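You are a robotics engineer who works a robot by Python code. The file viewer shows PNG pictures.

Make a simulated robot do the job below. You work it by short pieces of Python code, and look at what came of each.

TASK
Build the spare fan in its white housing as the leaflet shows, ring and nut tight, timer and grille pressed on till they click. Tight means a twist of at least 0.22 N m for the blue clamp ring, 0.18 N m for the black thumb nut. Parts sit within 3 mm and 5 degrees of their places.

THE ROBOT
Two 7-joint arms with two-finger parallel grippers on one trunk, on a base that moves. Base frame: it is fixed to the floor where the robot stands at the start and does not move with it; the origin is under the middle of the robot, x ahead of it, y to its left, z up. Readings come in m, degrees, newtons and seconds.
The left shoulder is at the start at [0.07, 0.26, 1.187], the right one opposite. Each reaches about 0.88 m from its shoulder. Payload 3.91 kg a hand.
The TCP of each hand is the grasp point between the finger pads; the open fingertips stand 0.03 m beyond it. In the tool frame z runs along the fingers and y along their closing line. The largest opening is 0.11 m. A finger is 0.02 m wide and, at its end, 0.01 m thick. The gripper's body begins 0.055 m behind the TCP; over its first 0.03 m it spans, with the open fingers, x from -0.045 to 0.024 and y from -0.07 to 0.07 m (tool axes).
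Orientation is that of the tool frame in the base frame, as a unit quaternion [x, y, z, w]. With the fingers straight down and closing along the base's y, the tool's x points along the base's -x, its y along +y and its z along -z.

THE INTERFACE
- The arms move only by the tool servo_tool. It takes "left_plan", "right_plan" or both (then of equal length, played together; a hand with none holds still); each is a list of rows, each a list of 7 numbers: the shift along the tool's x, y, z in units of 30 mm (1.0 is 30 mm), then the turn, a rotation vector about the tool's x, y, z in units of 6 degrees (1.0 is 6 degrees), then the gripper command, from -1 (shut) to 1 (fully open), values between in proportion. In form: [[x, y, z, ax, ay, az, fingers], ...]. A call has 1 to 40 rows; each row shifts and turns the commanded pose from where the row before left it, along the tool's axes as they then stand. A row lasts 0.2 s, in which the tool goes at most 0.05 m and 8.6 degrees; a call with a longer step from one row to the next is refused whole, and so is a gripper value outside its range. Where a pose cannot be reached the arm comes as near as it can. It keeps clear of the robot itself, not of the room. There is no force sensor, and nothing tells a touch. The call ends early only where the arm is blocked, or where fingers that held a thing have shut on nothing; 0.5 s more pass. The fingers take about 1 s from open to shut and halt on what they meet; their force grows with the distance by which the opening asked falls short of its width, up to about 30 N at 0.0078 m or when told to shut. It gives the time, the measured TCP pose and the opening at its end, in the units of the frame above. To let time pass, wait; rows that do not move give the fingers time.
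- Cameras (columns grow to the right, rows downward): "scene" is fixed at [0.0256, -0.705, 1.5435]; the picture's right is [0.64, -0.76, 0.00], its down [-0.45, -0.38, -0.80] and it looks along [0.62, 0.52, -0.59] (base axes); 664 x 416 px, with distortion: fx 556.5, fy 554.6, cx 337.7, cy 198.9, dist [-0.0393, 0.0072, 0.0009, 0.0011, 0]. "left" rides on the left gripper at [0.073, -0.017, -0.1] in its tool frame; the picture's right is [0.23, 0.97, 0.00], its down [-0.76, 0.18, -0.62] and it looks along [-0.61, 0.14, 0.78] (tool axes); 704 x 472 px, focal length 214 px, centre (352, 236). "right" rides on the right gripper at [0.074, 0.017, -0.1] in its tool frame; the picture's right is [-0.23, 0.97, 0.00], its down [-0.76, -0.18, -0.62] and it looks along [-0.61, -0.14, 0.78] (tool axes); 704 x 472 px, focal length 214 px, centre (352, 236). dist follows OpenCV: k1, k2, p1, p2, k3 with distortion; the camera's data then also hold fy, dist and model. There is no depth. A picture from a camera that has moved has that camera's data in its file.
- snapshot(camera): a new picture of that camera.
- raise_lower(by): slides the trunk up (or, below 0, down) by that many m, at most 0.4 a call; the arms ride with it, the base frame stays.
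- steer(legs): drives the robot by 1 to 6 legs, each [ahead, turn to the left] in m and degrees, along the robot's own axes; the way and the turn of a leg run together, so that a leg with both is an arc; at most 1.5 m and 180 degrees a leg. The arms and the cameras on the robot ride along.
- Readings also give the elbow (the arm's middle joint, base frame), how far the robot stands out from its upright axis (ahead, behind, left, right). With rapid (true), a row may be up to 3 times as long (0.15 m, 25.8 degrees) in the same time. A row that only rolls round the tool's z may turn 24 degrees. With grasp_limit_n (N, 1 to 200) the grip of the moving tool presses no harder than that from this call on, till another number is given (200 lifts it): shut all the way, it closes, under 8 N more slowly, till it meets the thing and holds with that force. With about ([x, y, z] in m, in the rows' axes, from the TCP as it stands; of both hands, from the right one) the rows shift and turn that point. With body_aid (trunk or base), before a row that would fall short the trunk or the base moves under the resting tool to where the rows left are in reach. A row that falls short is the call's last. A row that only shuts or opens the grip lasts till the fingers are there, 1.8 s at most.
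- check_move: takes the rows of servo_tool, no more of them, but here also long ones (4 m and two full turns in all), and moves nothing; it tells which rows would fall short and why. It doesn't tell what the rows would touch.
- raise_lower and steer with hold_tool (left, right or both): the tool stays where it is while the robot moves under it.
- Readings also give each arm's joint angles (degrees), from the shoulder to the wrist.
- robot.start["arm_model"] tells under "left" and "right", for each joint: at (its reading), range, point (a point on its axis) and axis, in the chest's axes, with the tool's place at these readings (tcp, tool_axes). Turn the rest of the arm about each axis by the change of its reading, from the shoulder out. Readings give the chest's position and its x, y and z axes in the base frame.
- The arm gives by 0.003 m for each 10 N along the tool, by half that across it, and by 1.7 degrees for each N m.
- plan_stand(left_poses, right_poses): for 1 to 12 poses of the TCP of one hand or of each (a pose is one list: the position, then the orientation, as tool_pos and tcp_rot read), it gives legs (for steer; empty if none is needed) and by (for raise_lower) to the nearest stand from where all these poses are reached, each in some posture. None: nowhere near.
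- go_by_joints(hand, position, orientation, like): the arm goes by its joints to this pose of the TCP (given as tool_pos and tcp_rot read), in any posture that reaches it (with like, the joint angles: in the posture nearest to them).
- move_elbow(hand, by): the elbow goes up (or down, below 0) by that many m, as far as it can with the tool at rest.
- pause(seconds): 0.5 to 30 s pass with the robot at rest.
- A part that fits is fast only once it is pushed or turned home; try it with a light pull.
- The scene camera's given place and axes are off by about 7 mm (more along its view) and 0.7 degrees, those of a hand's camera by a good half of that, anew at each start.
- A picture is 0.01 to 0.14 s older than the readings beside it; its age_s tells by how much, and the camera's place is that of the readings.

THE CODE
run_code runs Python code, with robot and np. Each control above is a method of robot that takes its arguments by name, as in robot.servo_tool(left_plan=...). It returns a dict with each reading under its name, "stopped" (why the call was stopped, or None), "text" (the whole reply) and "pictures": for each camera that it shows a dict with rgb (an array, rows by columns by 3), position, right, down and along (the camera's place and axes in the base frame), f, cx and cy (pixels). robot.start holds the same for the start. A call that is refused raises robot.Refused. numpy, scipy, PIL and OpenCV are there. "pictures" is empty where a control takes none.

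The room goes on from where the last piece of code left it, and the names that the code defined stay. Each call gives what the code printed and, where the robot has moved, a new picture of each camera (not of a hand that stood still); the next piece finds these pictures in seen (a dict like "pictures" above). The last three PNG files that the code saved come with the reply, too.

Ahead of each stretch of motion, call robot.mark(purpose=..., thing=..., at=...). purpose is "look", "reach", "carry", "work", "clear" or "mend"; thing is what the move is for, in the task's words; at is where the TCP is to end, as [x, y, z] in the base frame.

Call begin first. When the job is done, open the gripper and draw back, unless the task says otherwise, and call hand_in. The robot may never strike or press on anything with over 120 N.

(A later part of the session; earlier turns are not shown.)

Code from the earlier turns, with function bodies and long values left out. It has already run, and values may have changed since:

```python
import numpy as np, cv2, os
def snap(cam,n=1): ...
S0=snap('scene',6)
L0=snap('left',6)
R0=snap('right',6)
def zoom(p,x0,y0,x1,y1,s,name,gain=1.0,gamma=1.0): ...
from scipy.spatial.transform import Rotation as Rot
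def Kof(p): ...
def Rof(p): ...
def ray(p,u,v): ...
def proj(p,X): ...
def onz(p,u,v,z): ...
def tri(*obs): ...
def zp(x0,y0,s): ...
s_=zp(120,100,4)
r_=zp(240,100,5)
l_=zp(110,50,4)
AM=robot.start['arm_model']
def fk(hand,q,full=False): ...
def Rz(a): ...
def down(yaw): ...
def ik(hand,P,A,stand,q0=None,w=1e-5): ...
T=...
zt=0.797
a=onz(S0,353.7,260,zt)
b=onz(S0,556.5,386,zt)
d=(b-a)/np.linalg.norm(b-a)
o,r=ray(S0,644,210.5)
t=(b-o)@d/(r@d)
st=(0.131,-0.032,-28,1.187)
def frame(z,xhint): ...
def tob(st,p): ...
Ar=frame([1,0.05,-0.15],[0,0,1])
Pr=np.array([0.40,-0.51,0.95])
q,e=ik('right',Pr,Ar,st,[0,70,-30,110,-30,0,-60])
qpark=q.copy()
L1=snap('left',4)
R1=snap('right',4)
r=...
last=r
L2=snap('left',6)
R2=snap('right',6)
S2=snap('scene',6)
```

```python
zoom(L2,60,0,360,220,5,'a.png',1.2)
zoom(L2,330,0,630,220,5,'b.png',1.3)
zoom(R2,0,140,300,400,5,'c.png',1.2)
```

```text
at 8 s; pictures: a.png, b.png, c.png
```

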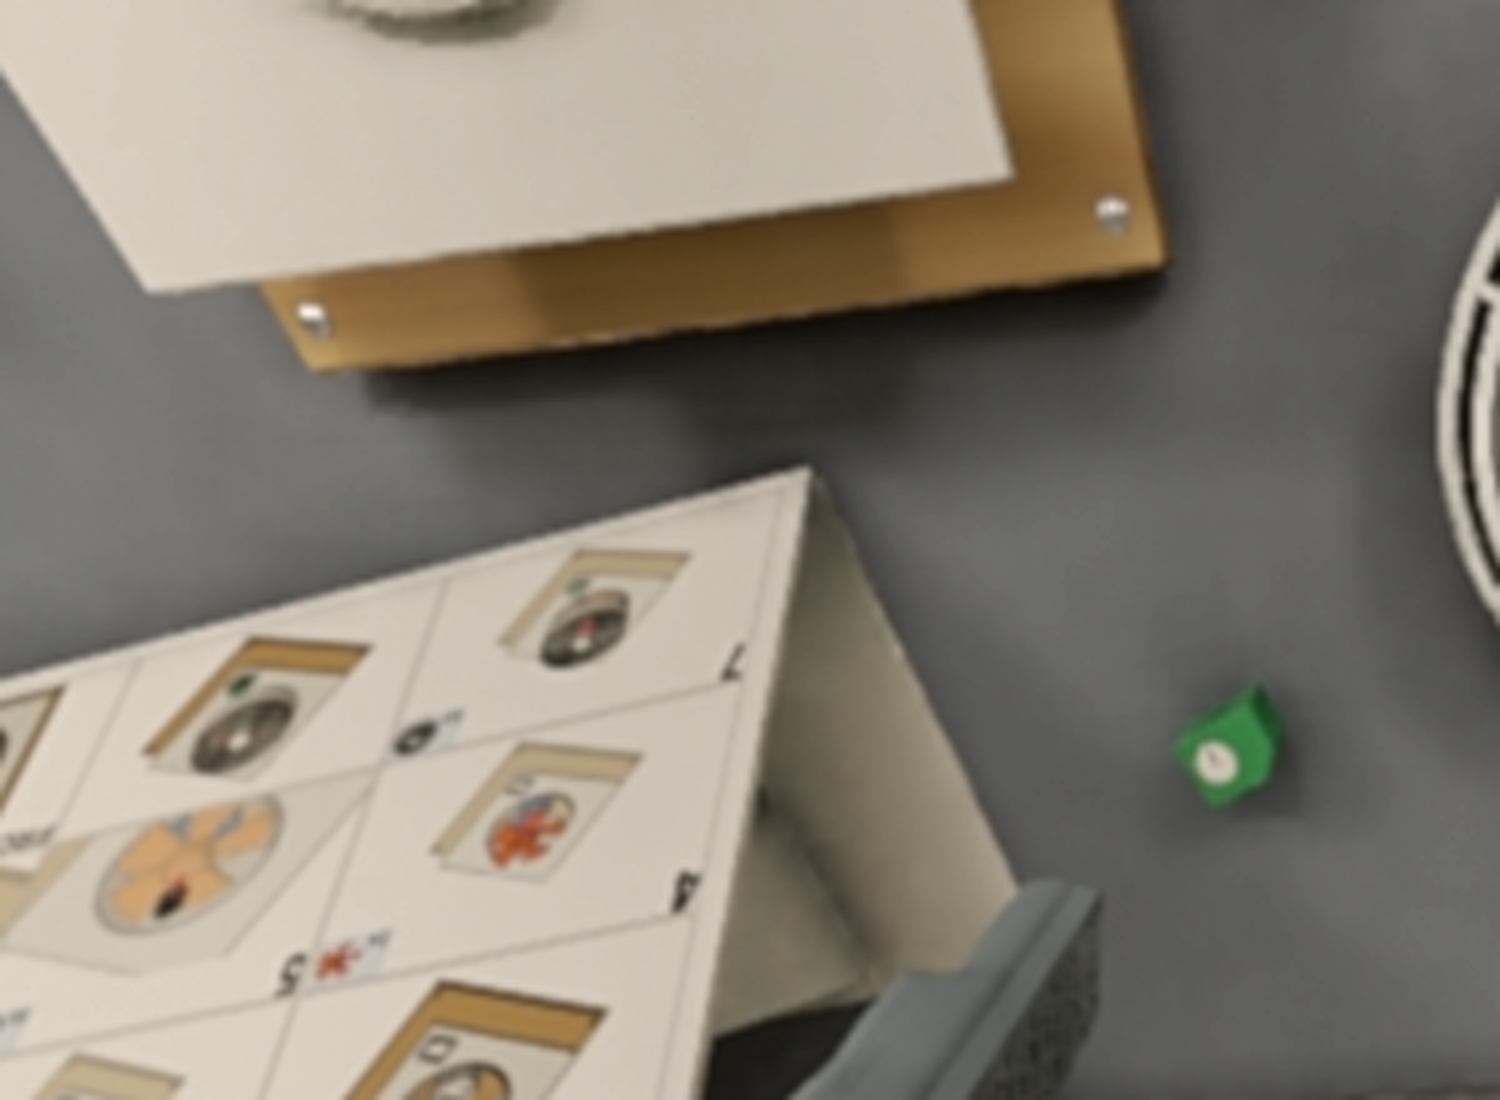

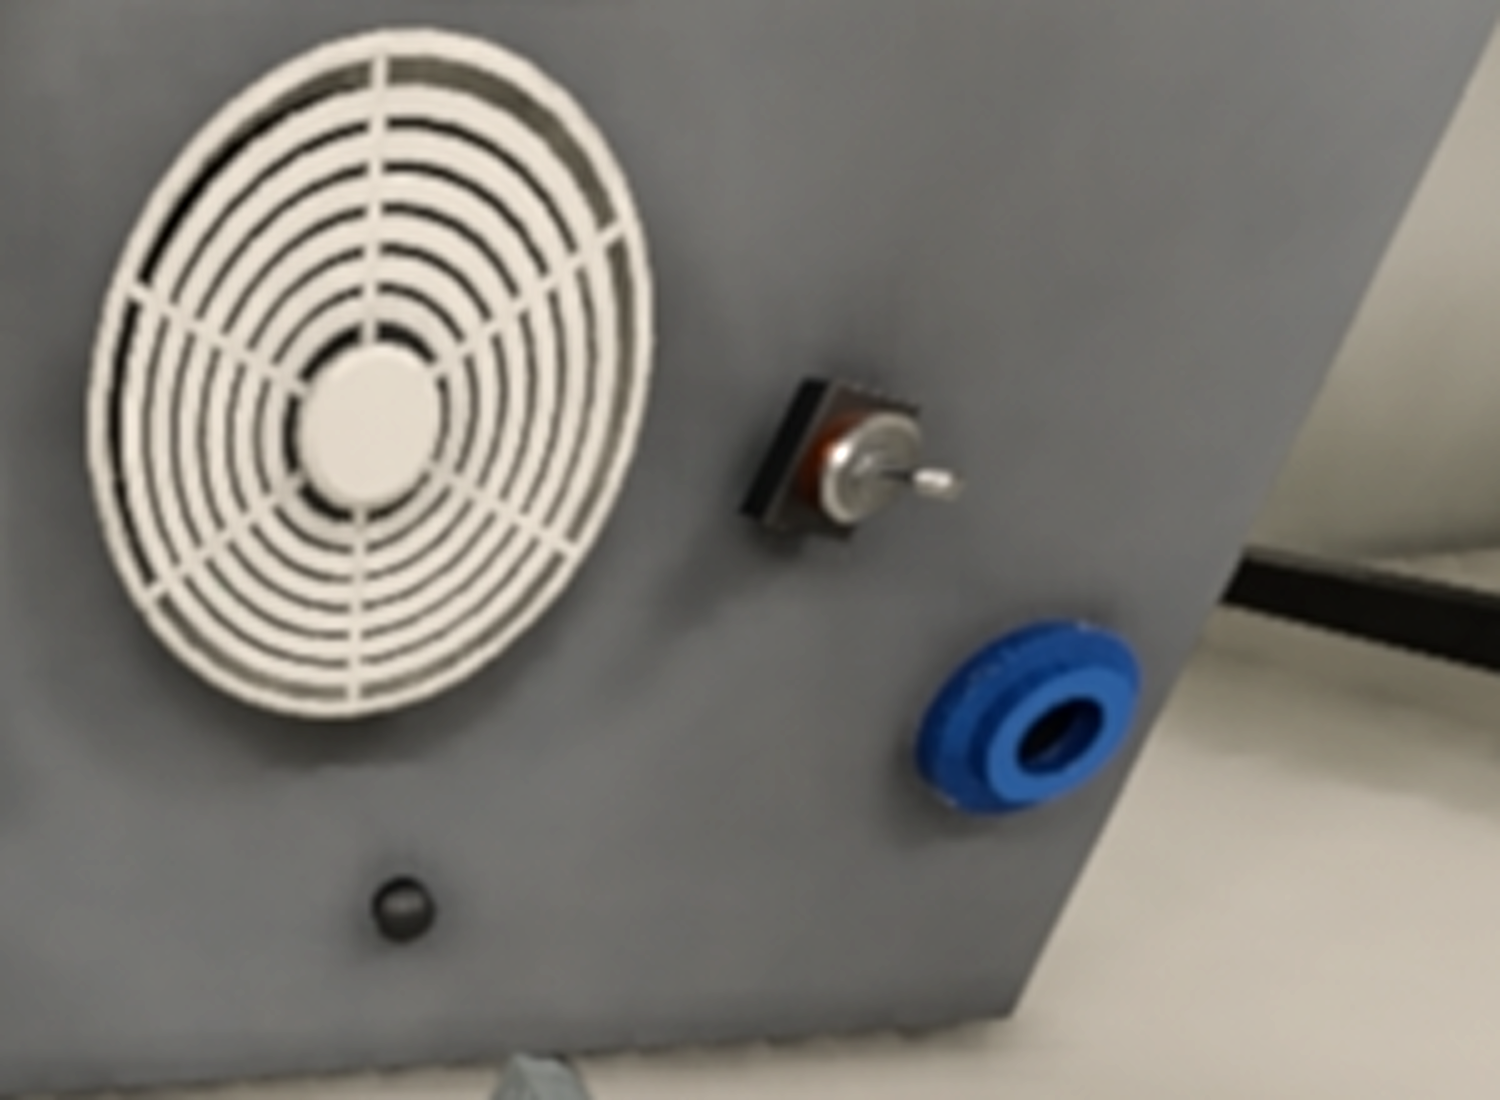

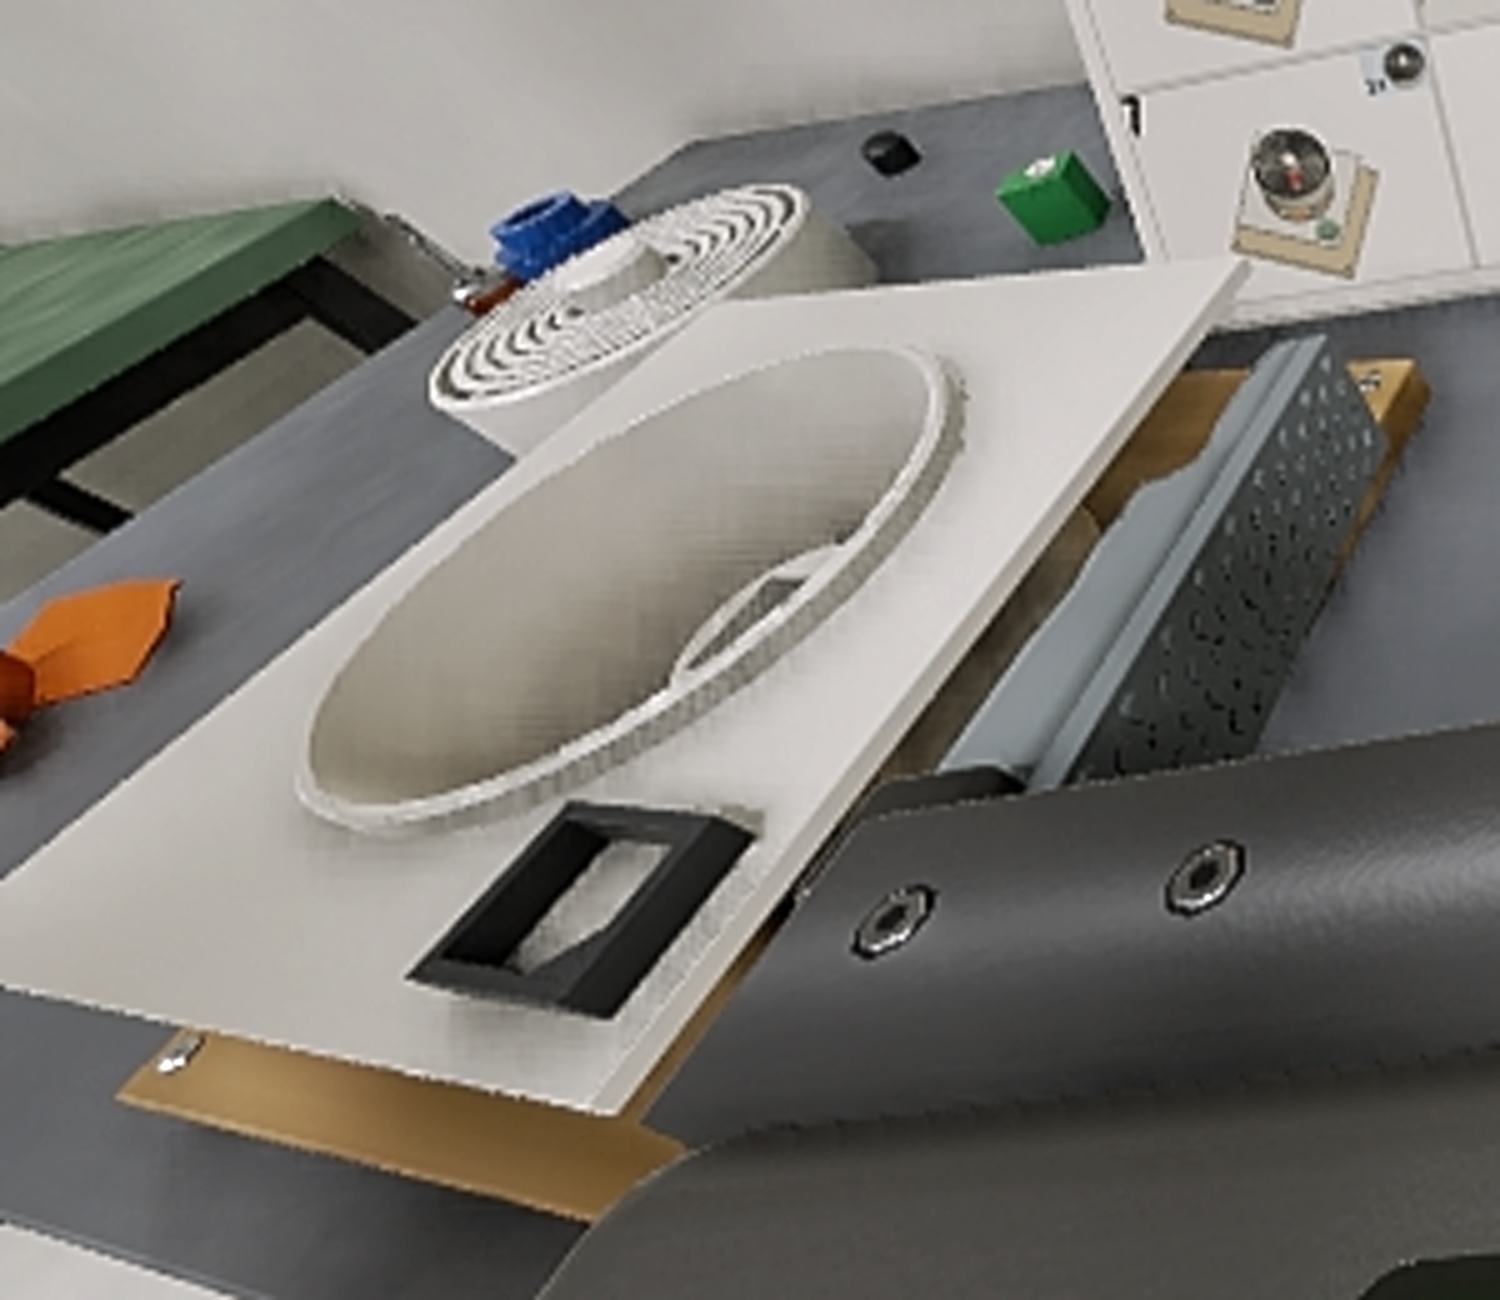

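```python
zoom(R1,260,60,560,290,5,'a.png',1.1)
zoom(S2,100,160,190,220,12,'b.png',1.2)
zoom(R2,180,0,450,210,5,'c.png',1.2)
```

```text
at 8 s; pictures: a.png, b.png, c.png
```

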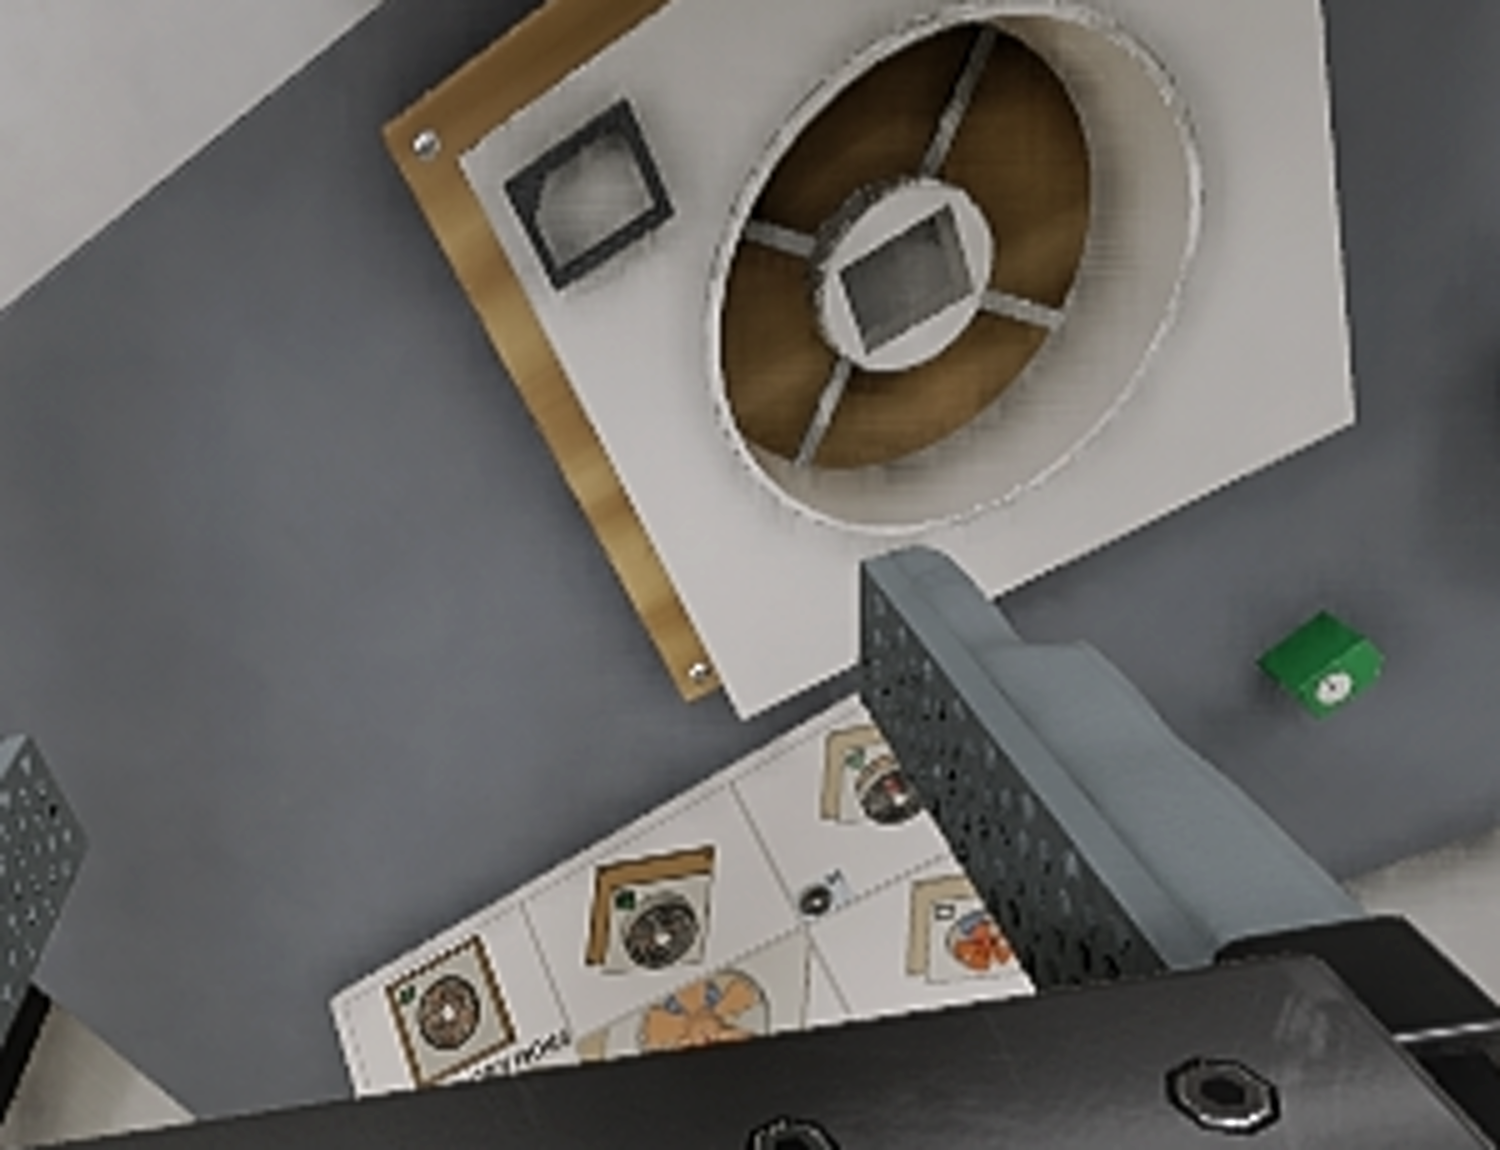

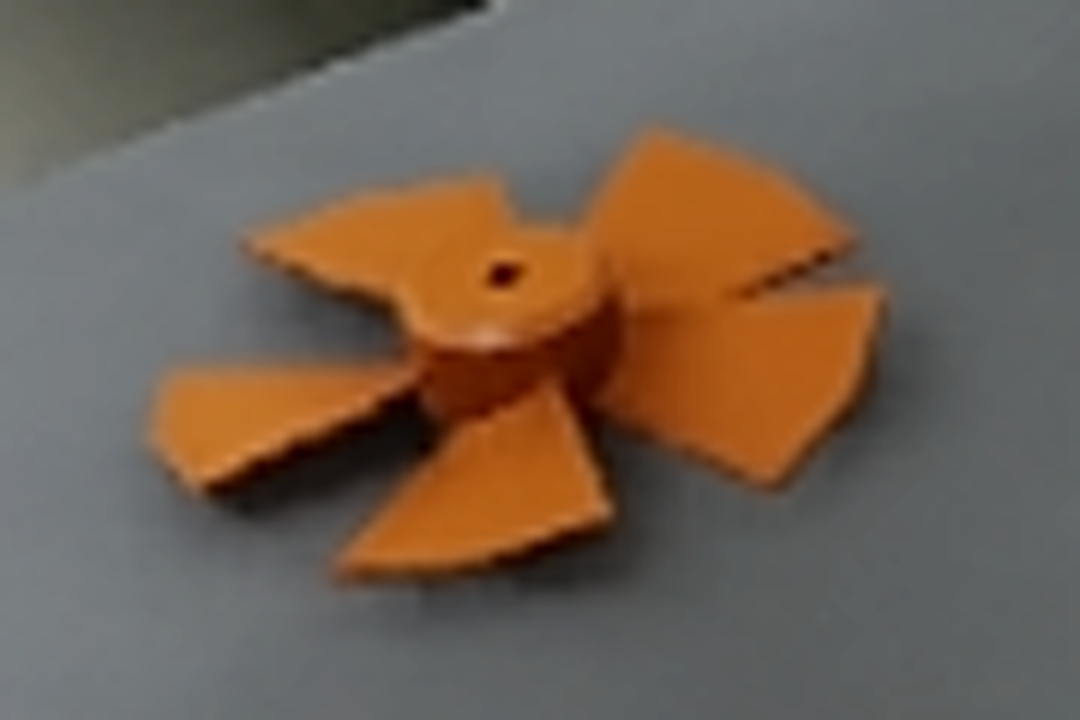

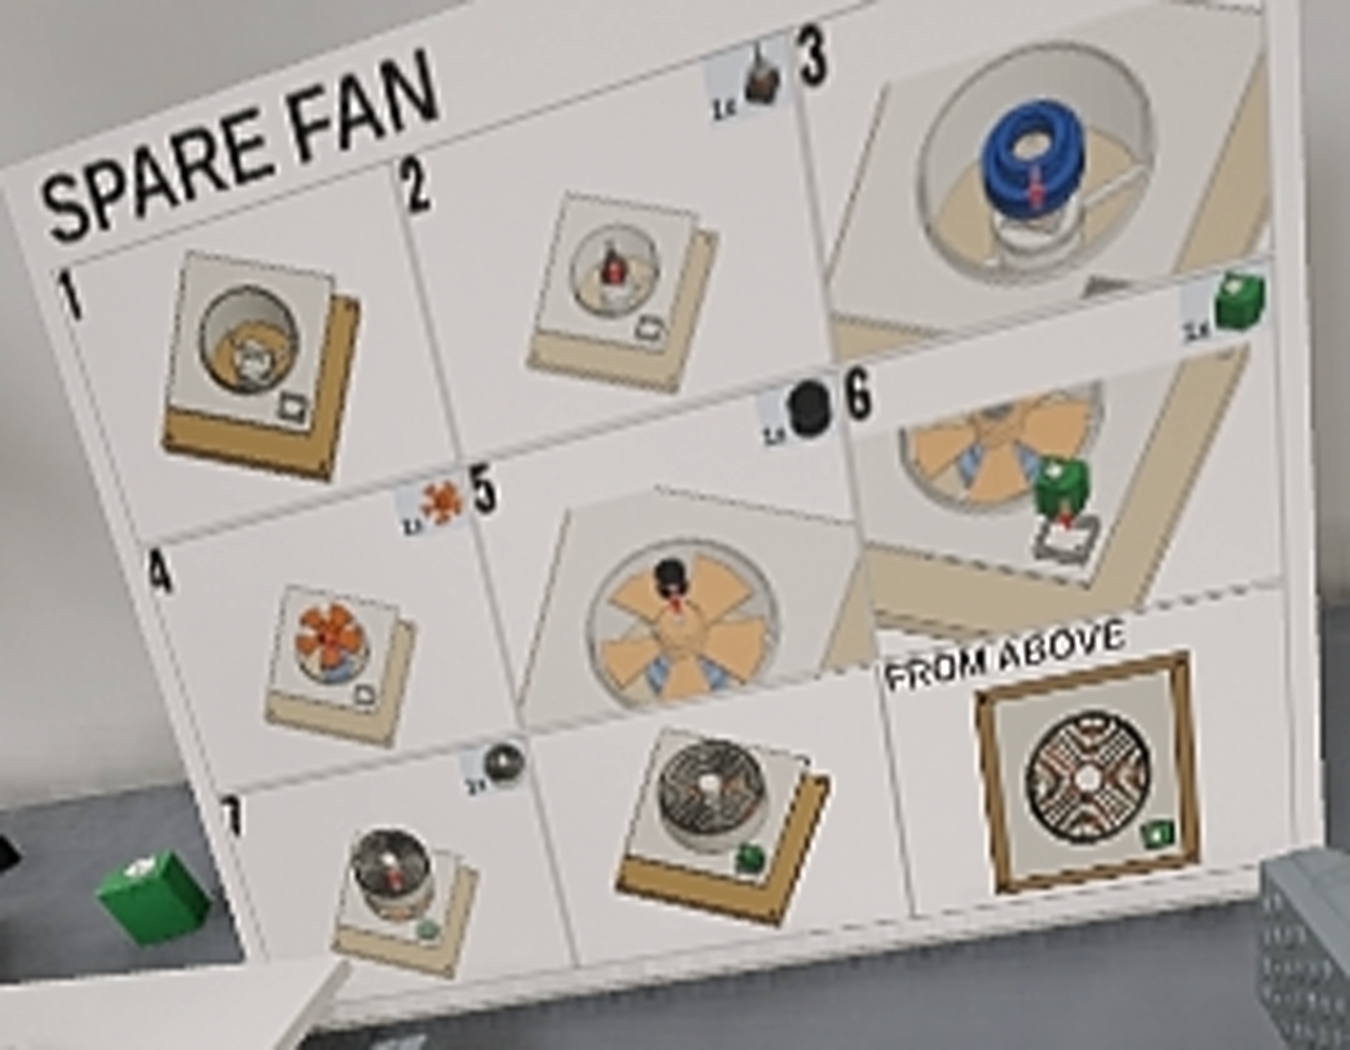

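```python
class PD(dict):
    log=None
    def __getitem__(s,k):
        if s.log is not None: s.log.add(k)
        return dict.__getitem__(s,k)
X=PD();PRI={};V={};BL={}
def par(k,v,sig):
    v=np.atleast_1d(np.array(v,float));X[k]=v.copy();PRI[k]=(v.copy(),np.ones_like(v)*sig)
def rv(v): return cv2.Rodrigues(np.array(v,float))[0]
par('m_scene',np.zeros(6),np.r_[.007,.007,.012,[.012]*3])
for h in('left','right'): par('m_'+h,np.zeros(6),np.r_[.004,.004,.006,[.008]*3])
def addview(n,p,cam):
    p['R0']=Rof(p);p['cam']=cam;V[n]=p
    if cam!='scene': par('v_'+n,np.zeros(6),np.r_[[.0005]*3,[.0012]*3])
def cam(n):
    p=V[n];m=X['m_'+p['cam']];R=p['R0']@rv(m[3:]);o=p['position']+p['R0']@m[:3]
    if p['cam']!='scene':
        v=X['v_'+p.get('same',n)];R=rv(v[3:])@R;o=o+v[:3]
    return o,R
def pj(n,P):
    p=V[n];o,R=cam(n);c=(np.atleast_2d(P)-o)@R;x=c[:,0]/c[:,2];y=c[:,1]/c[:,2]
    if 'dist' in p:
        k1,k2,p1,p2,k3=p['dist'];r2=x*x+y*y;g=1+k1*r2+k2*r2*r2
        x,y=x*g+2*p1*x*y+p2*(r2+2*x*x),y*g+p1*(r2+2*y*y)+2*p2*x*y
    return np.c_[x*p['f']+p['cx']-.5,y*p.get('fy',p['f'])+p['cy']-.5]
def C(n):
    p=dict(V[n]);o,R=cam(n);p.update(position=o,right=R[:,0],down=R[:,1],along=R[:,2],cx=p['cx']-.5,cy=p['cy']-.5);return p
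def pt(name,obs,sig=0.5,fn=None):
    if fn is None:
        if name not in X: par(name,tri(*[(C(n),*uv) for n,uv in obs.items()])[0],1.0)
        fn=lambda:X[name]
    for n,uv in obs.items(): BL[(name,n)]=(lambda n=n,uv=np.array(uv):(pj(n,fn())[0]-uv)/sig)
COV={}
def solve(it=6,only=None,verbose=True):
    deps={}
    for b,f in BL.items():
        X.log=set();f();d=X.log;X.log=None
        if only is not None: d=d&set(only)
        if d: deps[b]=d
    keys=sorted(set().union(*deps.values()));off={};N=0
    for k in keys: off[k]=N;N+=len(X[k])
    for _ in range(it):
        Hh=np.zeros((N,N));g=np.zeros(N)
        for k in keys:
            i=np.arange(off[k],off[k]+len(X[k]));Hh[i,i]+=1/PRI[k][1]**2;g[i]+=(X[k]-PRI[k][0])/PRI[k][1]**2
        for b,d in deps.items():
            f=BL[b];r=f();idx=[];J=[]
            for k in d:
                for j in range(len(X[k])):
                    X[k][j]+=1e-6;J.append((f()-r)/1e-6);X[k][j]-=1e-6;idx.append(off[k]+j)
            J=np.array(J);w=1/(1+(r/getattr(f,'c',2.0))**2)
            Hh[np.ix_(idx,idx)]+=(J*w)@J.T;g[idx]+=(J*w)@r
        dx=-np.linalg.solve(Hh,g)
        for k in keys: X[k][:]+=dx[off[k]:off[k]+len(X[k])]
    sd=np.sqrt(np.diag(np.linalg.inv(Hh)))
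    for k in keys: COV[k]=sd[off[k]:off[k]+len(X[k])]
    if verbose:
        bad=[(b,round(float(np.sqrt(np.mean(BL[b]()**2))),1)) for b in deps if np.sqrt(np.mean(BL[b]()**2))>1.6];print('bad',bad)
def show(*ks):
    for k in ks: print(k,X[k],'+-',COV.get(k))
for n,p,c in [('S',S2,'scene'),('L0',L0,'left'),('L2',L2,'left'),('R0',R0,'right'),('R1',R1,'right'),('R2',R2,'right')]: addview(n,p,c)
la=zp(60,0,5);lb=zp(330,0,5);r2=zp(0,140,5);r1=zp(260,60,5);r2b=zp(180,0,5);sr=zp(100,160,12);sc=zp(240,270,14)
par('H',[0.478,-0.195,-9.],[1,1,100]);par('plate',[0.115,0.885],1);par('screw',[0.125,0.826],1)
def HP(p):
    h=X['H'];return np.array(p,float)@Rz(h[2]).T+[h[0],h[1],0]
def corner(k,sx,sy): return lambda:HP([sx*X[k][0],sy*X[k][0],X[k][1]])
pt('p_nr',{'S':s_(570,1021),'R0':r_(124,190),'R1':r1(458,157),'R2':r2(597,1110)},fn=corner('plate',-1,-1))
pt('p_nl',{'S':s_(251,686),'R0':r_(795,141)},fn=corner('plate',-1,1))
pt('p_fl',{'S':s_(686,464),'R0':r_(759,677),'R1':r1(1356,421),'L2':la(1015,177),'L0':(85.5,114)},fn=corner('plate',1,1))
pt('p_fr',{'S':s_(1028,724),'R0':r_(277,704),'R1':r1(744,721),'L2':la(147,293),'R2':r2(1238,256)},fn=corner('plate',1,-1))
pt('s_nr',{'S':s_(584,1146),'R0':r_(141,139),'R1':r1(426,144)},fn=corner('screw',-1,-1))
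pt('s_nl',{'S':s_(253,774),'R0':r_(792,90),'R2':r2(180,1054)},fn=corner('screw',-1,1))
pt('s_fl',{'L0':l_(58,257),'L2':la(1113,214)},fn=corner('screw',1,1))
pt('s_fr',{'S':s_(1044,829),'L2':la(315,319),'R1':r1(700,672),'R2':r2(1371,380)},fn=corner('screw',1,-1))
pt('dial',{'S':s_(917,401),'R0':r_(746,834),'L0':l_(98,567),'L2':la(1215,762),'R1':r1(1332,687),'R2':r2(1042,168)})
pt('knob',{'S':s_(588,286),'L0':l_(436,560),'L2':lb(372,425)},0.8)
pt('shaft',{'S':s_(465,128),'L0':l_(739,727),'L2':lb(952,486)},0.8)
pt('ringtop',{'S':s_(509,90),'L0':l_(876,829),'L2':lb(1060,735),'R2':r2(533,212)})
pt('rothole',{'S':sr(505,274),'L0':l_(960,261),'R0':(571,157)})
pt('tfar',{'S':s_(630,36),'L2':lb(1010,1017),'R2':r2(694,142)},0.8)
pt('tnear',{'R0':(677.5,68.5),'L0':(458,57.5)},0.8)
pt('lf_tl',{'S':(410,116),'R2':(179.5,34)},0.8)
sl=zp(345,105,4)
pt('lf_a',{'S':sl(715,922),'R2':r2b(1087,778),'R1':r1(448,1013),'L2':(52,154)})
pt('lf_b',{'S':sl(451,715),'R2':r2b(710,783),'R1':r1(663,938),'L2':la(237,742)})
pt('nutc',{'S':s_(797,225),'L2':lb(404,908),'R2':r2(891,153)})
solve();show('m_scene','m_left','m_right','H','plate','screw','dial','knob','shaft','ringtop','rothole','tfar','tnear','nutc')
```

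```text
bad [(('p_fr', 'L2'), 1.7), (('p_fr', 'R2'), 2.9), (('s_nr', 'S'), 2.9), (('s_nr', 'R0'), 1.7), (('s_nr', 'R1'), 3.1), (('s_nl', 'R0'), 1.7), (('s_nl', 'R2'), 2.8), (('s_fl', 'L2'), 2.7), (('s_fr', 'S'), 3.3), (('s_fr', 'L2'), 2.5), (('s_fr', 'R1'), 2.4), (('s_fr', 'R2'), 1.9)]
m_scene [ 0.0041 -0.0023 -0.0084 -0.0006  0.0095 -0.0002] +- [0.0026 0.0028 0.0029 0.0025 0.0023 0.0024]
m_left [-0.0022  0.0015 -0.0058 -0.0042 -0.0002 -0.0032] +- [0.0022 0.0022 0.0029 0.0042 0.0021 0.0026]
m_right [ 0.0047 -0.0003  0.0065 -0.0036  0.0079 -0.0015] +- [0.0012 0.001  0.0025 0.0021 0.0015 0.0024]
H [ 0.4949 -0.1941 -8.8903] +- [0.0022 0.0008 0.1247]
plate [0.1195 0.8706] +- [0.0005 0.0026]
screw [0.1267 0.812 ] +- [0.0005 0.0029]
dial [ 0.7911 -0.1136  0.8272] +- [0.0032 0.0012 0.0028]
knob [0.7301 0.0772 0.8531] +- [0.0032 0.0019 0.0033]
shaft [0.7834 0.2347 0.8746] +- [0.0035 0.0026 0.0034]
ringtop [0.8935 0.3238 0.823 ] +- [0.0041 0.0031 0.0033]
rothole [0.5465 0.3034 0.8199] +- [0.0028 0.0027 0.0035]
tfar [1.0467 0.3624 0.7911] +- [0.0062 0.0052 0.0046]
tnear [0.4302 0.4581 0.7887] +- [0.0027 0.004  0.0047]
nutc [0.9138 0.0829 0.8026] +- [0.0041 0.0022 0.0033]
at 8 s; pictures: none, as the robot has not moved
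```

```python
par('plate',[0.12,0.12,0.87],1);par('screw',[0.125,0.125,0.812],1)
def corner(k,sx,sy): return lambda:HP([sx*X[k][0],sy*X[k][1],X[k][2]])
pt('p_nr',{'S':s_(570,1021),'R0':r_(124,190),'R1':r1(458,157),'R2':r2(597,1110)},fn=corner('plate',-1,-1))
pt('p_nl',{'S':s_(251,686),'R0':r_(795,141)},fn=corner('plate',-1,1))
pt('p_fl',{'S':s_(686,464),'R0':r_(759,677),'R1':r1(1356,421),'L2':la(1015,177),'L0':(85.5,114)},fn=corner('plate',1,1))
pt('p_fr',{'S':s_(1028,724),'R0':r_(277,704),'R1':r1(744,721),'L2':la(147,293),'R2':r2(1238,256)},fn=corner('plate',1,-1))
pt('s_nr',{'S':s_(584,1146),'R0':r_(141,139),'R1':r1(426,144)},fn=corner('screw',-1,-1))
pt('s_nl',{'S':s_(253,774),'R0':r_(792,90),'R2':r2(180,1054)},fn=corner('screw',-1,1))
pt('s_fl',{'L0':l_(58,257),'L2':la(1113,214)},fn=corner('screw',1,1))
pt('s_fr',{'S':s_(1044,829),'L2':la(315,319),'R1':r1(700,672),'R2':r2(1371,380)},fn=corner('screw',1,-1))
solve();show('m_scene','m_left','m_right','H','plate','screw','dial','knob','shaft','ringtop','rothole','tfar','tnear','nutc')
zoom(L2,150,160,350,330,6,'a.png',1.5)
zoom(L2,380,190,560,360,6,'b.png',1.5)
zoom(L2,470,65,530,120,16,'c.png',1.8)
```

```text
bad [(('p_fr', 'R2'), 3.2)]
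m_scene [ 0.0064 -0.0007 -0.0041 -0.0001  0.0072 -0.0003] +- [0.0026 0.0027 0.003  0.0024 0.0023 0.0024]
m_left [-0.0021  0.0015 -0.0053 -0.0011 -0.0018 -0.0023] +- [0.0022 0.0021 0.0029 0.004  0.0021 0.0026]
m_right [ 0.0039  0.0003  0.0076 -0.0023  0.0087 -0.003 ] +- [0.0012 0.001  0.0025 0.0021 0.0015 0.0023]
H [ 0.4944 -0.1948 -8.8266] +- [0.0021 0.0008 0.123 ]
plate [0.1191 0.1193 0.8705] +- [0.0006 0.0005 0.0026]
screw [0.1241 0.1287 0.8118] +- [0.0006 0.0006 0.0028]
dial [ 0.7897 -0.1139  0.8268] +- [0.0031 0.0012 0.0028]
knob [0.7291 0.0768 0.8523] +- [0.0031 0.0019 0.0033]
shaft [0.7826 0.2344 0.8737] +- [0.0035 0.0026 0.0034]
ringtop [0.8926 0.3231 0.822 ] +- [0.004  0.0031 0.0033]
rothole [0.5461 0.3031 0.8186] +- [0.0027 0.0026 0.0034]
tfar [1.045  0.361  0.7905] +- [0.006  0.0051 0.0045]
tnear [0.4296 0.4585 0.7869] +- [0.0026 0.0039 0.0047]
nutc [0.9124 0.0823 0.8021] +- [0.004  0.0022 0.0033]
at 8 s; pictures: a.png, b.png, c.png
```

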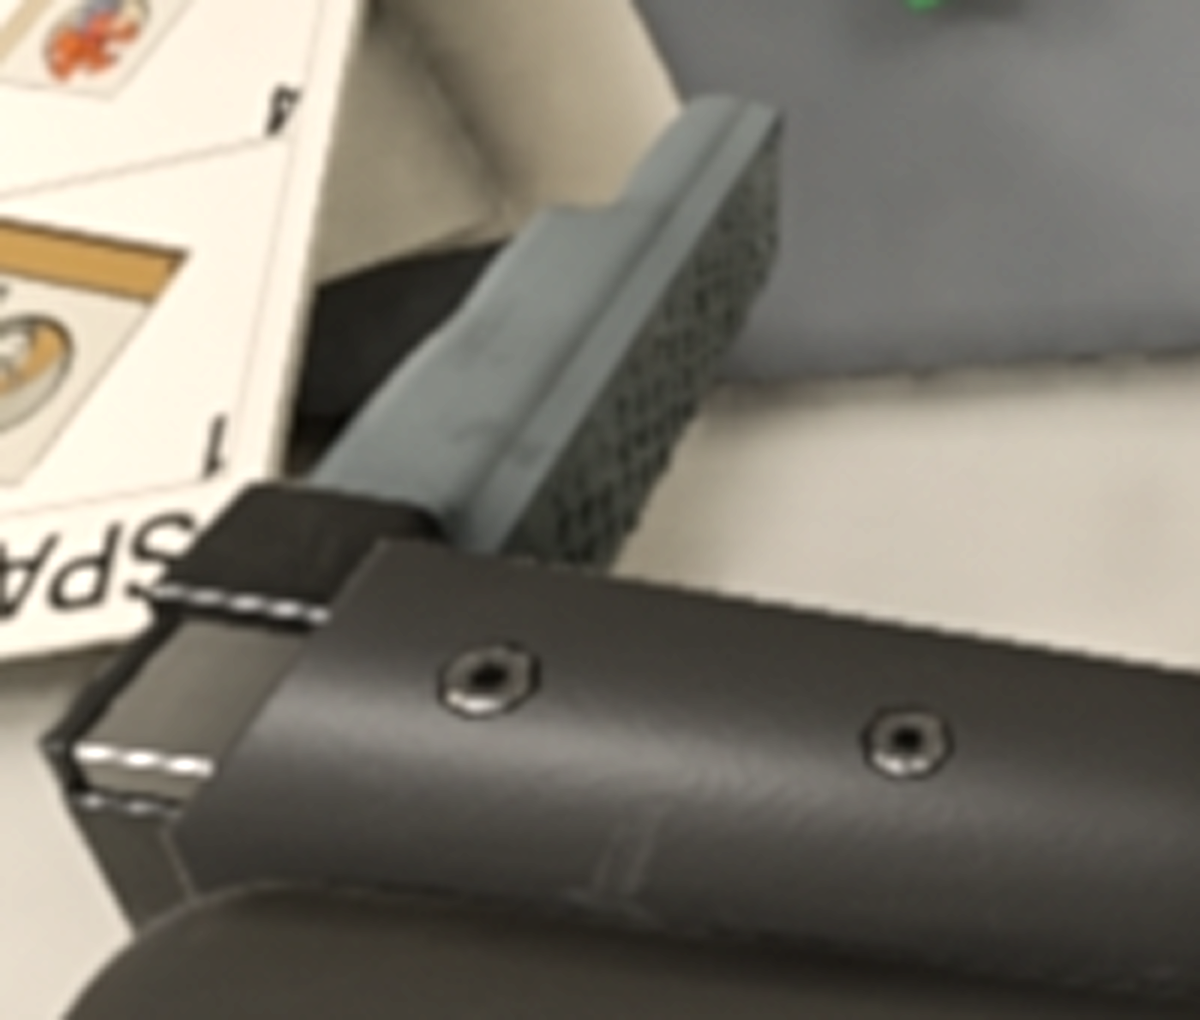

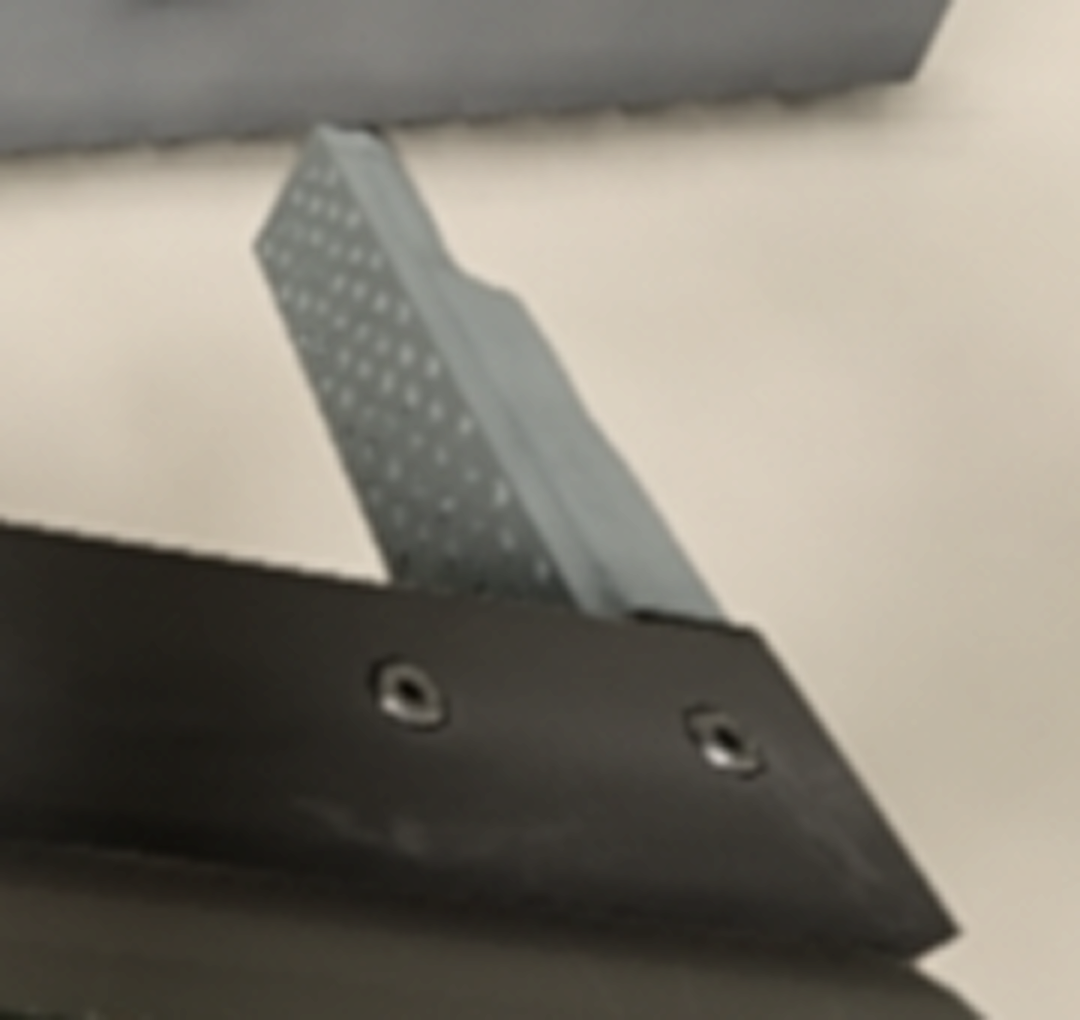

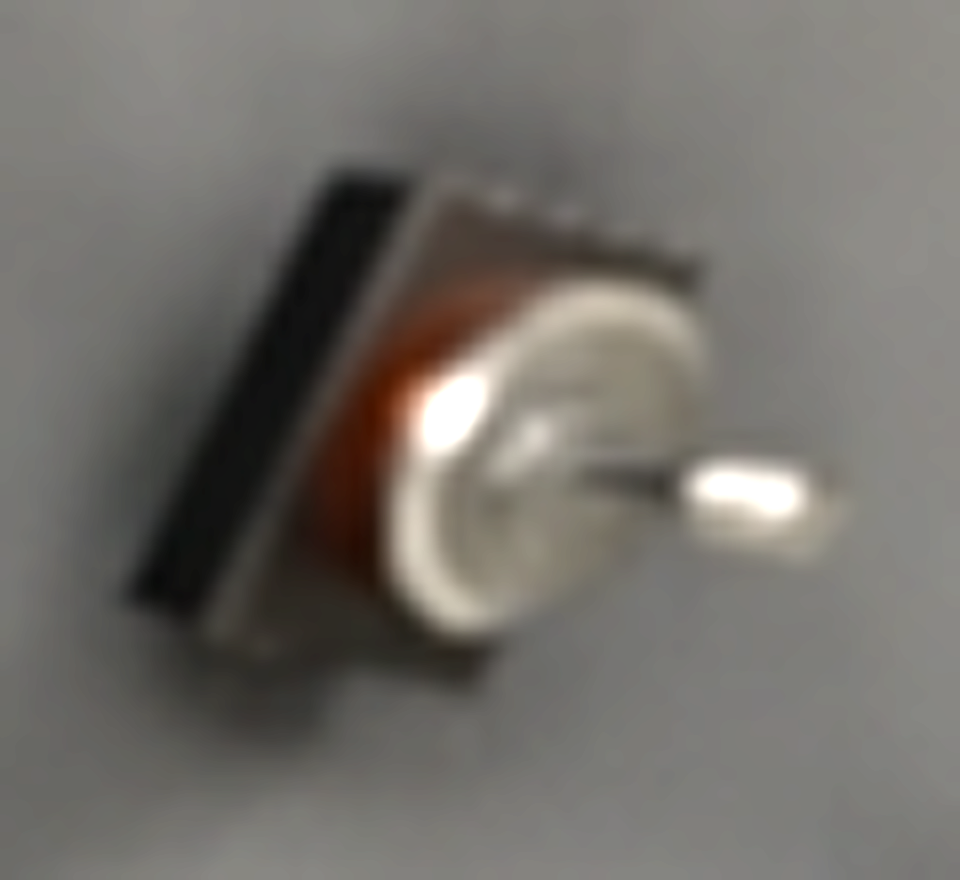

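```python
CT={}
for h,sg in(('left',1),('right',-1)):
    al=np.array([-0.6064,0.141*sg,0.7826]);al/=np.linalg.norm(al);ri=np.array([0.141*sg,0.6064,0]);ri/=np.linalg.norm(ri)
    CT[h]=(np.array([0.0735,-0.0171*sg,-0.1]),np.c_[ri,np.cross(al,ri),al])
def toolview(n,p,h='left'):
    q=dict(p);q.update(position=CT[h][0],right=CT[h][1][:,0],down=CT[h][1][:,1],along=CT[h][1][:,2],R0=CT[h][1],cam=h,same='zero');V[n]=q
par('v_zero',np.zeros(6),1e-6)
toolview('TL',L2);toolview('TR',R1,'right')
par('fing',[0.01,0.03],[0.0005,0.0005]);par('gs',[0.024,0.025,0.05,-0.07],0.05)
fa=zp(150,160,6);fb=zp(380,190,6)
F=lambda sx,y:(lambda:np.array([sx*X['fing'][0],y,X['fing'][1]]))
pt('f1',{'TL':fa(783,108)},0.5,F(1,-.055));pt('f2',{'TL':fa(779,254)},0.7,F(-1,-.055));pt('f3',{'TL':fb(320,124)},0.5,F(1,.055));pt('f4',{'TL':fb(252,247)},0.5,F(-1,.055))
pt('f1',{'TR':r_(125,535)},0.5,F(1,-.055));pt('f2',{'TR':r1(87,850)},0.7,F(-1,-.055));pt('f3',{'TR':r1(859,562)},0.5,F(1,.055));pt('f4',{'TR':r1(861,700)},0.5,F(-1,.055))
G=lambda i,s:(lambda:np.array([X['gs'][0],s*X['gs'][i],X['gs'][3]]))
pt('g1',{'TL':fa(489,679),'TR':r2(894,921)},0.3,G(2,-1));pt('g2',{'TL':fa(907,741),'TR':r2(1205,877)},0.3,G(1,-1))
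pt('g3',{'TL':fb(409,693),'TR':r_(893,955)},0.3,G(1,1));pt('g4',{'TL':fb(725,741),'TR':r1(1223,1095)},0.3,G(2,1))
del BL[('p_fr','R2')]
# pocket
par('pock',[0.017,0.019,0.84],1)
pt('k1',{'S':sc(556,422),'R1':r1(837,270),'R0':r_(446,405)},.5,corner('pock',-1,-1))
pt('k2',{'S':sc(362,247),'R1':r1(950,203),'R0':r_(538,400)},.5,corner('pock',-1,1))
pt('k3',{'S':sc(565,124),'R1':r1(975,290),'R0':r_(540,467)},.5,corner('pock',1,1))
pt('k4',{'S':sc(762,298),'R1':r1(867,355),'R0':r_(453,472)},.5,corner('pock',1,-1))
solve();show('m_scene','m_left','m_right','fing','gs','H','plate','pock','screw','dial','knob','shaft','ringtop','rothole','tfar','tnear','nutc')
lm=zp(470,65,16);sm=zp(215,108,14)
for a,b in [((440,165),(207,603)),((205,635),(255,690)),((480,690),(480,650))]:
    print(tri((C('L2'),*lm(*a)),(C('S'),*sm(*b))))
print(tri((C('L2'),*lm(335,168)),(C('S'),*sm(265,785))))
print([onz(C('L2'),*lm(*a),0.812) for a in [(440,165),(205,635),(480,692),(708,262)]])
print([onz(C('S'),*sm(*a),0.812) for a in [(207,603),(255,690),(480,650),(425,560)]])
```

```text
bad [(('p_nr', 'S'), 1.8)]
m_scene [ 0.0044 -0.0027 -0.004  -0.0016  0.0073 -0.0005] +- [0.0022 0.0022 0.0018 0.002  0.002  0.0019]
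m_left [-0.0033 -0.0009 -0.0073 -0.0013 -0.0037 -0.0042] +- [0.0003 0.0004 0.0005 0.0021 0.0015 0.001 ]
m_right [ 0.0017 -0.0001  0.0046 -0.0023  0.0092 -0.0026] +- [0.0002 0.0004 0.0005 0.0014 0.0011 0.0009]
fing [0.0097 0.0296] +- [0.0001 0.0004]
gs [ 0.0225  0.025   0.0456 -0.0624] +- [0.0005 0.0002 0.0004 0.0006]
H [ 0.4916 -0.1954 -8.8179] +- [0.0006 0.0004 0.0794]
plate [0.1188 0.1189 0.8737] +- [0.0003 0.0003 0.0007]
pock [0.0161 0.0202 0.8422] +- [0.0003 0.0003 0.0009]
screw [0.1236 0.1281 0.8153] +- [0.0003 0.0003 0.0008]
dial [ 0.7856 -0.1147  0.8303] +- [0.001  0.0007 0.001 ]
knob [0.7252 0.075  0.8552] +- [0.0011 0.001  0.0019]
shaft [0.7784 0.2315 0.8761] +- [0.0014 0.0014 0.002 ]
ringtop [0.8874 0.3194 0.8249] +- [0.0015 0.0015 0.0016]
rothole [0.5428 0.3    0.8231] +- [0.001  0.0011 0.0017]
tfar [1.0378 0.356  0.7941] +- [0.0038 0.0039 0.0034]
tnear [0.4272 0.4534 0.7933] +- [0.0012 0.0024 0.0032]
nutc [0.9071 0.0801 0.8055] +- [0.0017 0.0013 0.0017]
(array([0.7455, 0.2173, 0.8419]), array([0.0053, 0.0053]))
(array([0.7797, 0.2285, 0.8032]), array([0.0191, 0.0191]))
(array([0.8136, 0.2458, 0.7906]), array([0.0066, 0.0066]))
(array([0.7532, 0.225 , 0.7985]), array([0.0005, 0.0005]))
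[array([0.7537, 0.2282, 0.812 ]), array([0.7908, 0.2103, 0.812 ]), array([0.8038, 0.2398, 0.812 ]), array([0.7688, 0.2557, 0.812 ])]
[array([0.7736, 0.2622, 0.812 ]), array([0.7595, 0.2333, 0.812 ]), array([0.7943, 0.2127, 0.812 ]), array([0.8091, 0.2432, 0.812 ])]
at 8 s; pictures: none, as the robot has not moved
```

```python
def toolpose(p,h='left'):
    A=Rof(p)@CT[h][1].T;return p['position']-A@CT[h][0],A
def yawof(A): return np.degrees(np.arctan2(-A[0,1],A[1,1]))
def tiltof(A): return np.degrees(A[:2,2])
print(toolpose(L1)[0],toolpose(L2)[0],yawof(toolpose(L1)[1]),yawof(toolpose(L2)[1]),tiltof(toolpose(L1)[1]),tiltof(toolpose(L2)[1]))
cmd={'P':(toolpose(L1)[0]+toolpose(L2)[0]+[0.7616,-0.0099,1.1389]+np.array([0.7616,-0.0091,1.1384]))/4,'yaw':(yawof(toolpose(L1)[1])+yawof(toolpose(L2)[1]))/2,'w':0.11}
gw=lambda w:float(np.clip(w/0.055-1,-1,1))
def plan(wps,yaw=None,w=None,v=0.04,wv=8.0,blend=0.04,yr=(0,1),wr=(0,1),nmin=1):
    P0=cmd['P'];y0=cmd['yaw'];y1=y0 if yaw is None else yaw;w0=cmd['w'];w1=w0 if w is None else w
    pts=[P0]+[np.array(p,float) for p in wps];path=[pts[0]]
    for i in range(1,len(pts)-1):
        a,b,c=pts[i-1:i+2];da=np.linalg.norm(b-a);dc=np.linalg.norm(c-b)
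        p=b+(a-b)/da*min(blend,da*.5);q=b+(c-b)/dc*min(blend,dc*.5)
        path+=[(1-t)**2*p+2*t*(1-t)*b+t*t*q for t in np.linspace(0,1,12)]
    path=np.array(path+[pts[-1]]);s=np.r_[0,np.cumsum(np.linalg.norm(np.diff(path,axis=0),axis=1)+1e-9)]
    for n in range(nmin,200):
        t=(np.arange(n)+.5);sp=np.minimum(1,np.minimum(t,n-t)/2.5);u=np.r_[0,np.cumsum(sp)]/sp.sum()
        Ps=np.c_[[np.interp(u*s[-1],s,path[:,k]) for k in range(3)]].T
        ys=y0+(y1-y0)*np.clip((u-yr[0])/(yr[1]-yr[0]),0,1);ws=w0+(w1-w0)*np.clip((u-wr[0])/(wr[1]-wr[0]),0,1)
        if np.linalg.norm(np.diff(Ps,axis=0),axis=1).max()<=v and np.abs(np.diff(ys)).max()<=wv: break
    rows=[[*(down(ys[i]).T@(Ps[i+1]-Ps[i])/0.03),0,0,-(ys[i+1]-ys[i])/6,gw(ws[i+1])] for i in range(n)]
    return [[float(x) for x in r] for r in rows],{'P':Ps[-1],'yaw':y1,'w':w1}
LOG=[]
def run(rows,new,quiet=False,**kw):
    global last
    r=robot.servo_tool(left_plan=rows,**kw);last=r;cmd.update(new)
    A=Rot.from_quat(r['left_tcp_rot']).as_matrix();dy=(yawof(A)-cmd['yaw']+180)%360-180
    LOG.append((dict(cmd),np.array(r['left_tool_pos']),A,r['left_gripper_width']))
    if not quiet or r['stopped']: print('t',r['time'],'cmd',cmd['P'],round(cmd['yaw'],1),'err mm',((np.array(r['left_tool_pos'])-cmd['P'])*1e3).round(1),'dyaw',round(dy,2),'tilt',tiltof(A).round(2),'w',r['left_gripper_width'],'q',r['left_joint angles'],'chest z',r['chest position'][2])
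    if r['stopped']: print(r['text']);raise RuntimeError('stopped: '+str(r['stopped']))
    return r
def go(wps,yaw=None,w=None,kw={},**k):
    rows,new=plan(wps,yaw,w,**k);return run(rows,new,**kw)
def grip(w,**kw): return run([[0,0,0,0,0,0,gw(w)]],{'w':w},**kw)
def look(n,k=6):
    p=snap('left',k);addview(n,p,'left');p['cmd']=dict(cmd);p['read']=np.array(last['left_tool_pos']);P_,A_=toolpose(p)
    print(n,'cam-derived err mm',((P_-cmd['P'])*1e3).round(1),'dyaw',round((yawof(A_)-cmd['yaw']+180)%360-180,2),'tilt',tiltof(A_).round(2));return p
tgt=[0.778,0.232,0.925]
rows,new=plan([[0.776,0.21,1.0],tgt],-28,0.055,blend=0.08)
print(len(rows),robot.check_move(left_plan=rows)['text'])
robot.mark(purpose='reach',thing='motor',at=[0.778,0.232,0.849])
r=run(rows,new);print(r['text'])
L3=look('L3')
zoom(L3,270,110,430,250,8,'a.png',1.6)
```

```text
[ 0.7639 -0.0098  1.1369] [ 0.763  -0.0081  1.1369] -27.38711840680309 -27.419582411204885 [0.0158 0.0625] [ 0.0391 -0.0093]
11 every row is in reach
t 10.1 cmd [0.778 0.232 0.925] -28 err mm [-1.3  0.6  1.2] dyaw 0.12 tilt [-0.17 -0.19] w 0.0558 q [120.4, 65.4, -134.4, 98.6, -72.0, 9.8, 119.4] chest z 1.1865
time: 10.1
left_tool_pos: [0.7767, 0.2326, 0.9262]
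left_tcp_rot: [0.241, 0.971, -0.002, -0.001]
left_gripper_width: 0.0558
left_joint angles: [120.4, 65.4, -134.4, 98.6, -72.0, 9.8, 119.4]
left_elbow: [0.6113, 0.3876, 1.2592]
right_tool_pos: [0.4003, -0.5095, 0.9489]
right_tcp_rot: [0.756, 0.019, 0.654, -0.015]
right_gripper_width: 0.1095
right_joint angles: [-14.1, 59.1, -11.6, 132.9, -1.1, -15.4, -129.3]
right_elbow: [-0.0939, -0.5718, 0.9837]
left joints allow a turn about the tool's z of: [290.0, -50.0]
trunk travel left (down, up): [-0.697, 0.243]
robot x, y, heading: [0.1266, -0.0324, -27.6]
stands out: [0.521, 0.284, 0.672, 0.665]
chest position: [0.129, -0.0317, 1.1865]
chest axes: [[0.8875, -0.4607, 0.0], [0.4607, 0.8875, 0.0], [0.0, 0.0, 1.0]]
L3 cam-derived err mm [ 0.5 -0.2 -1.2] dyaw 0.12 tilt [-0.15 -0.16]
at 10 s; pictures: scene, left, a.png
```

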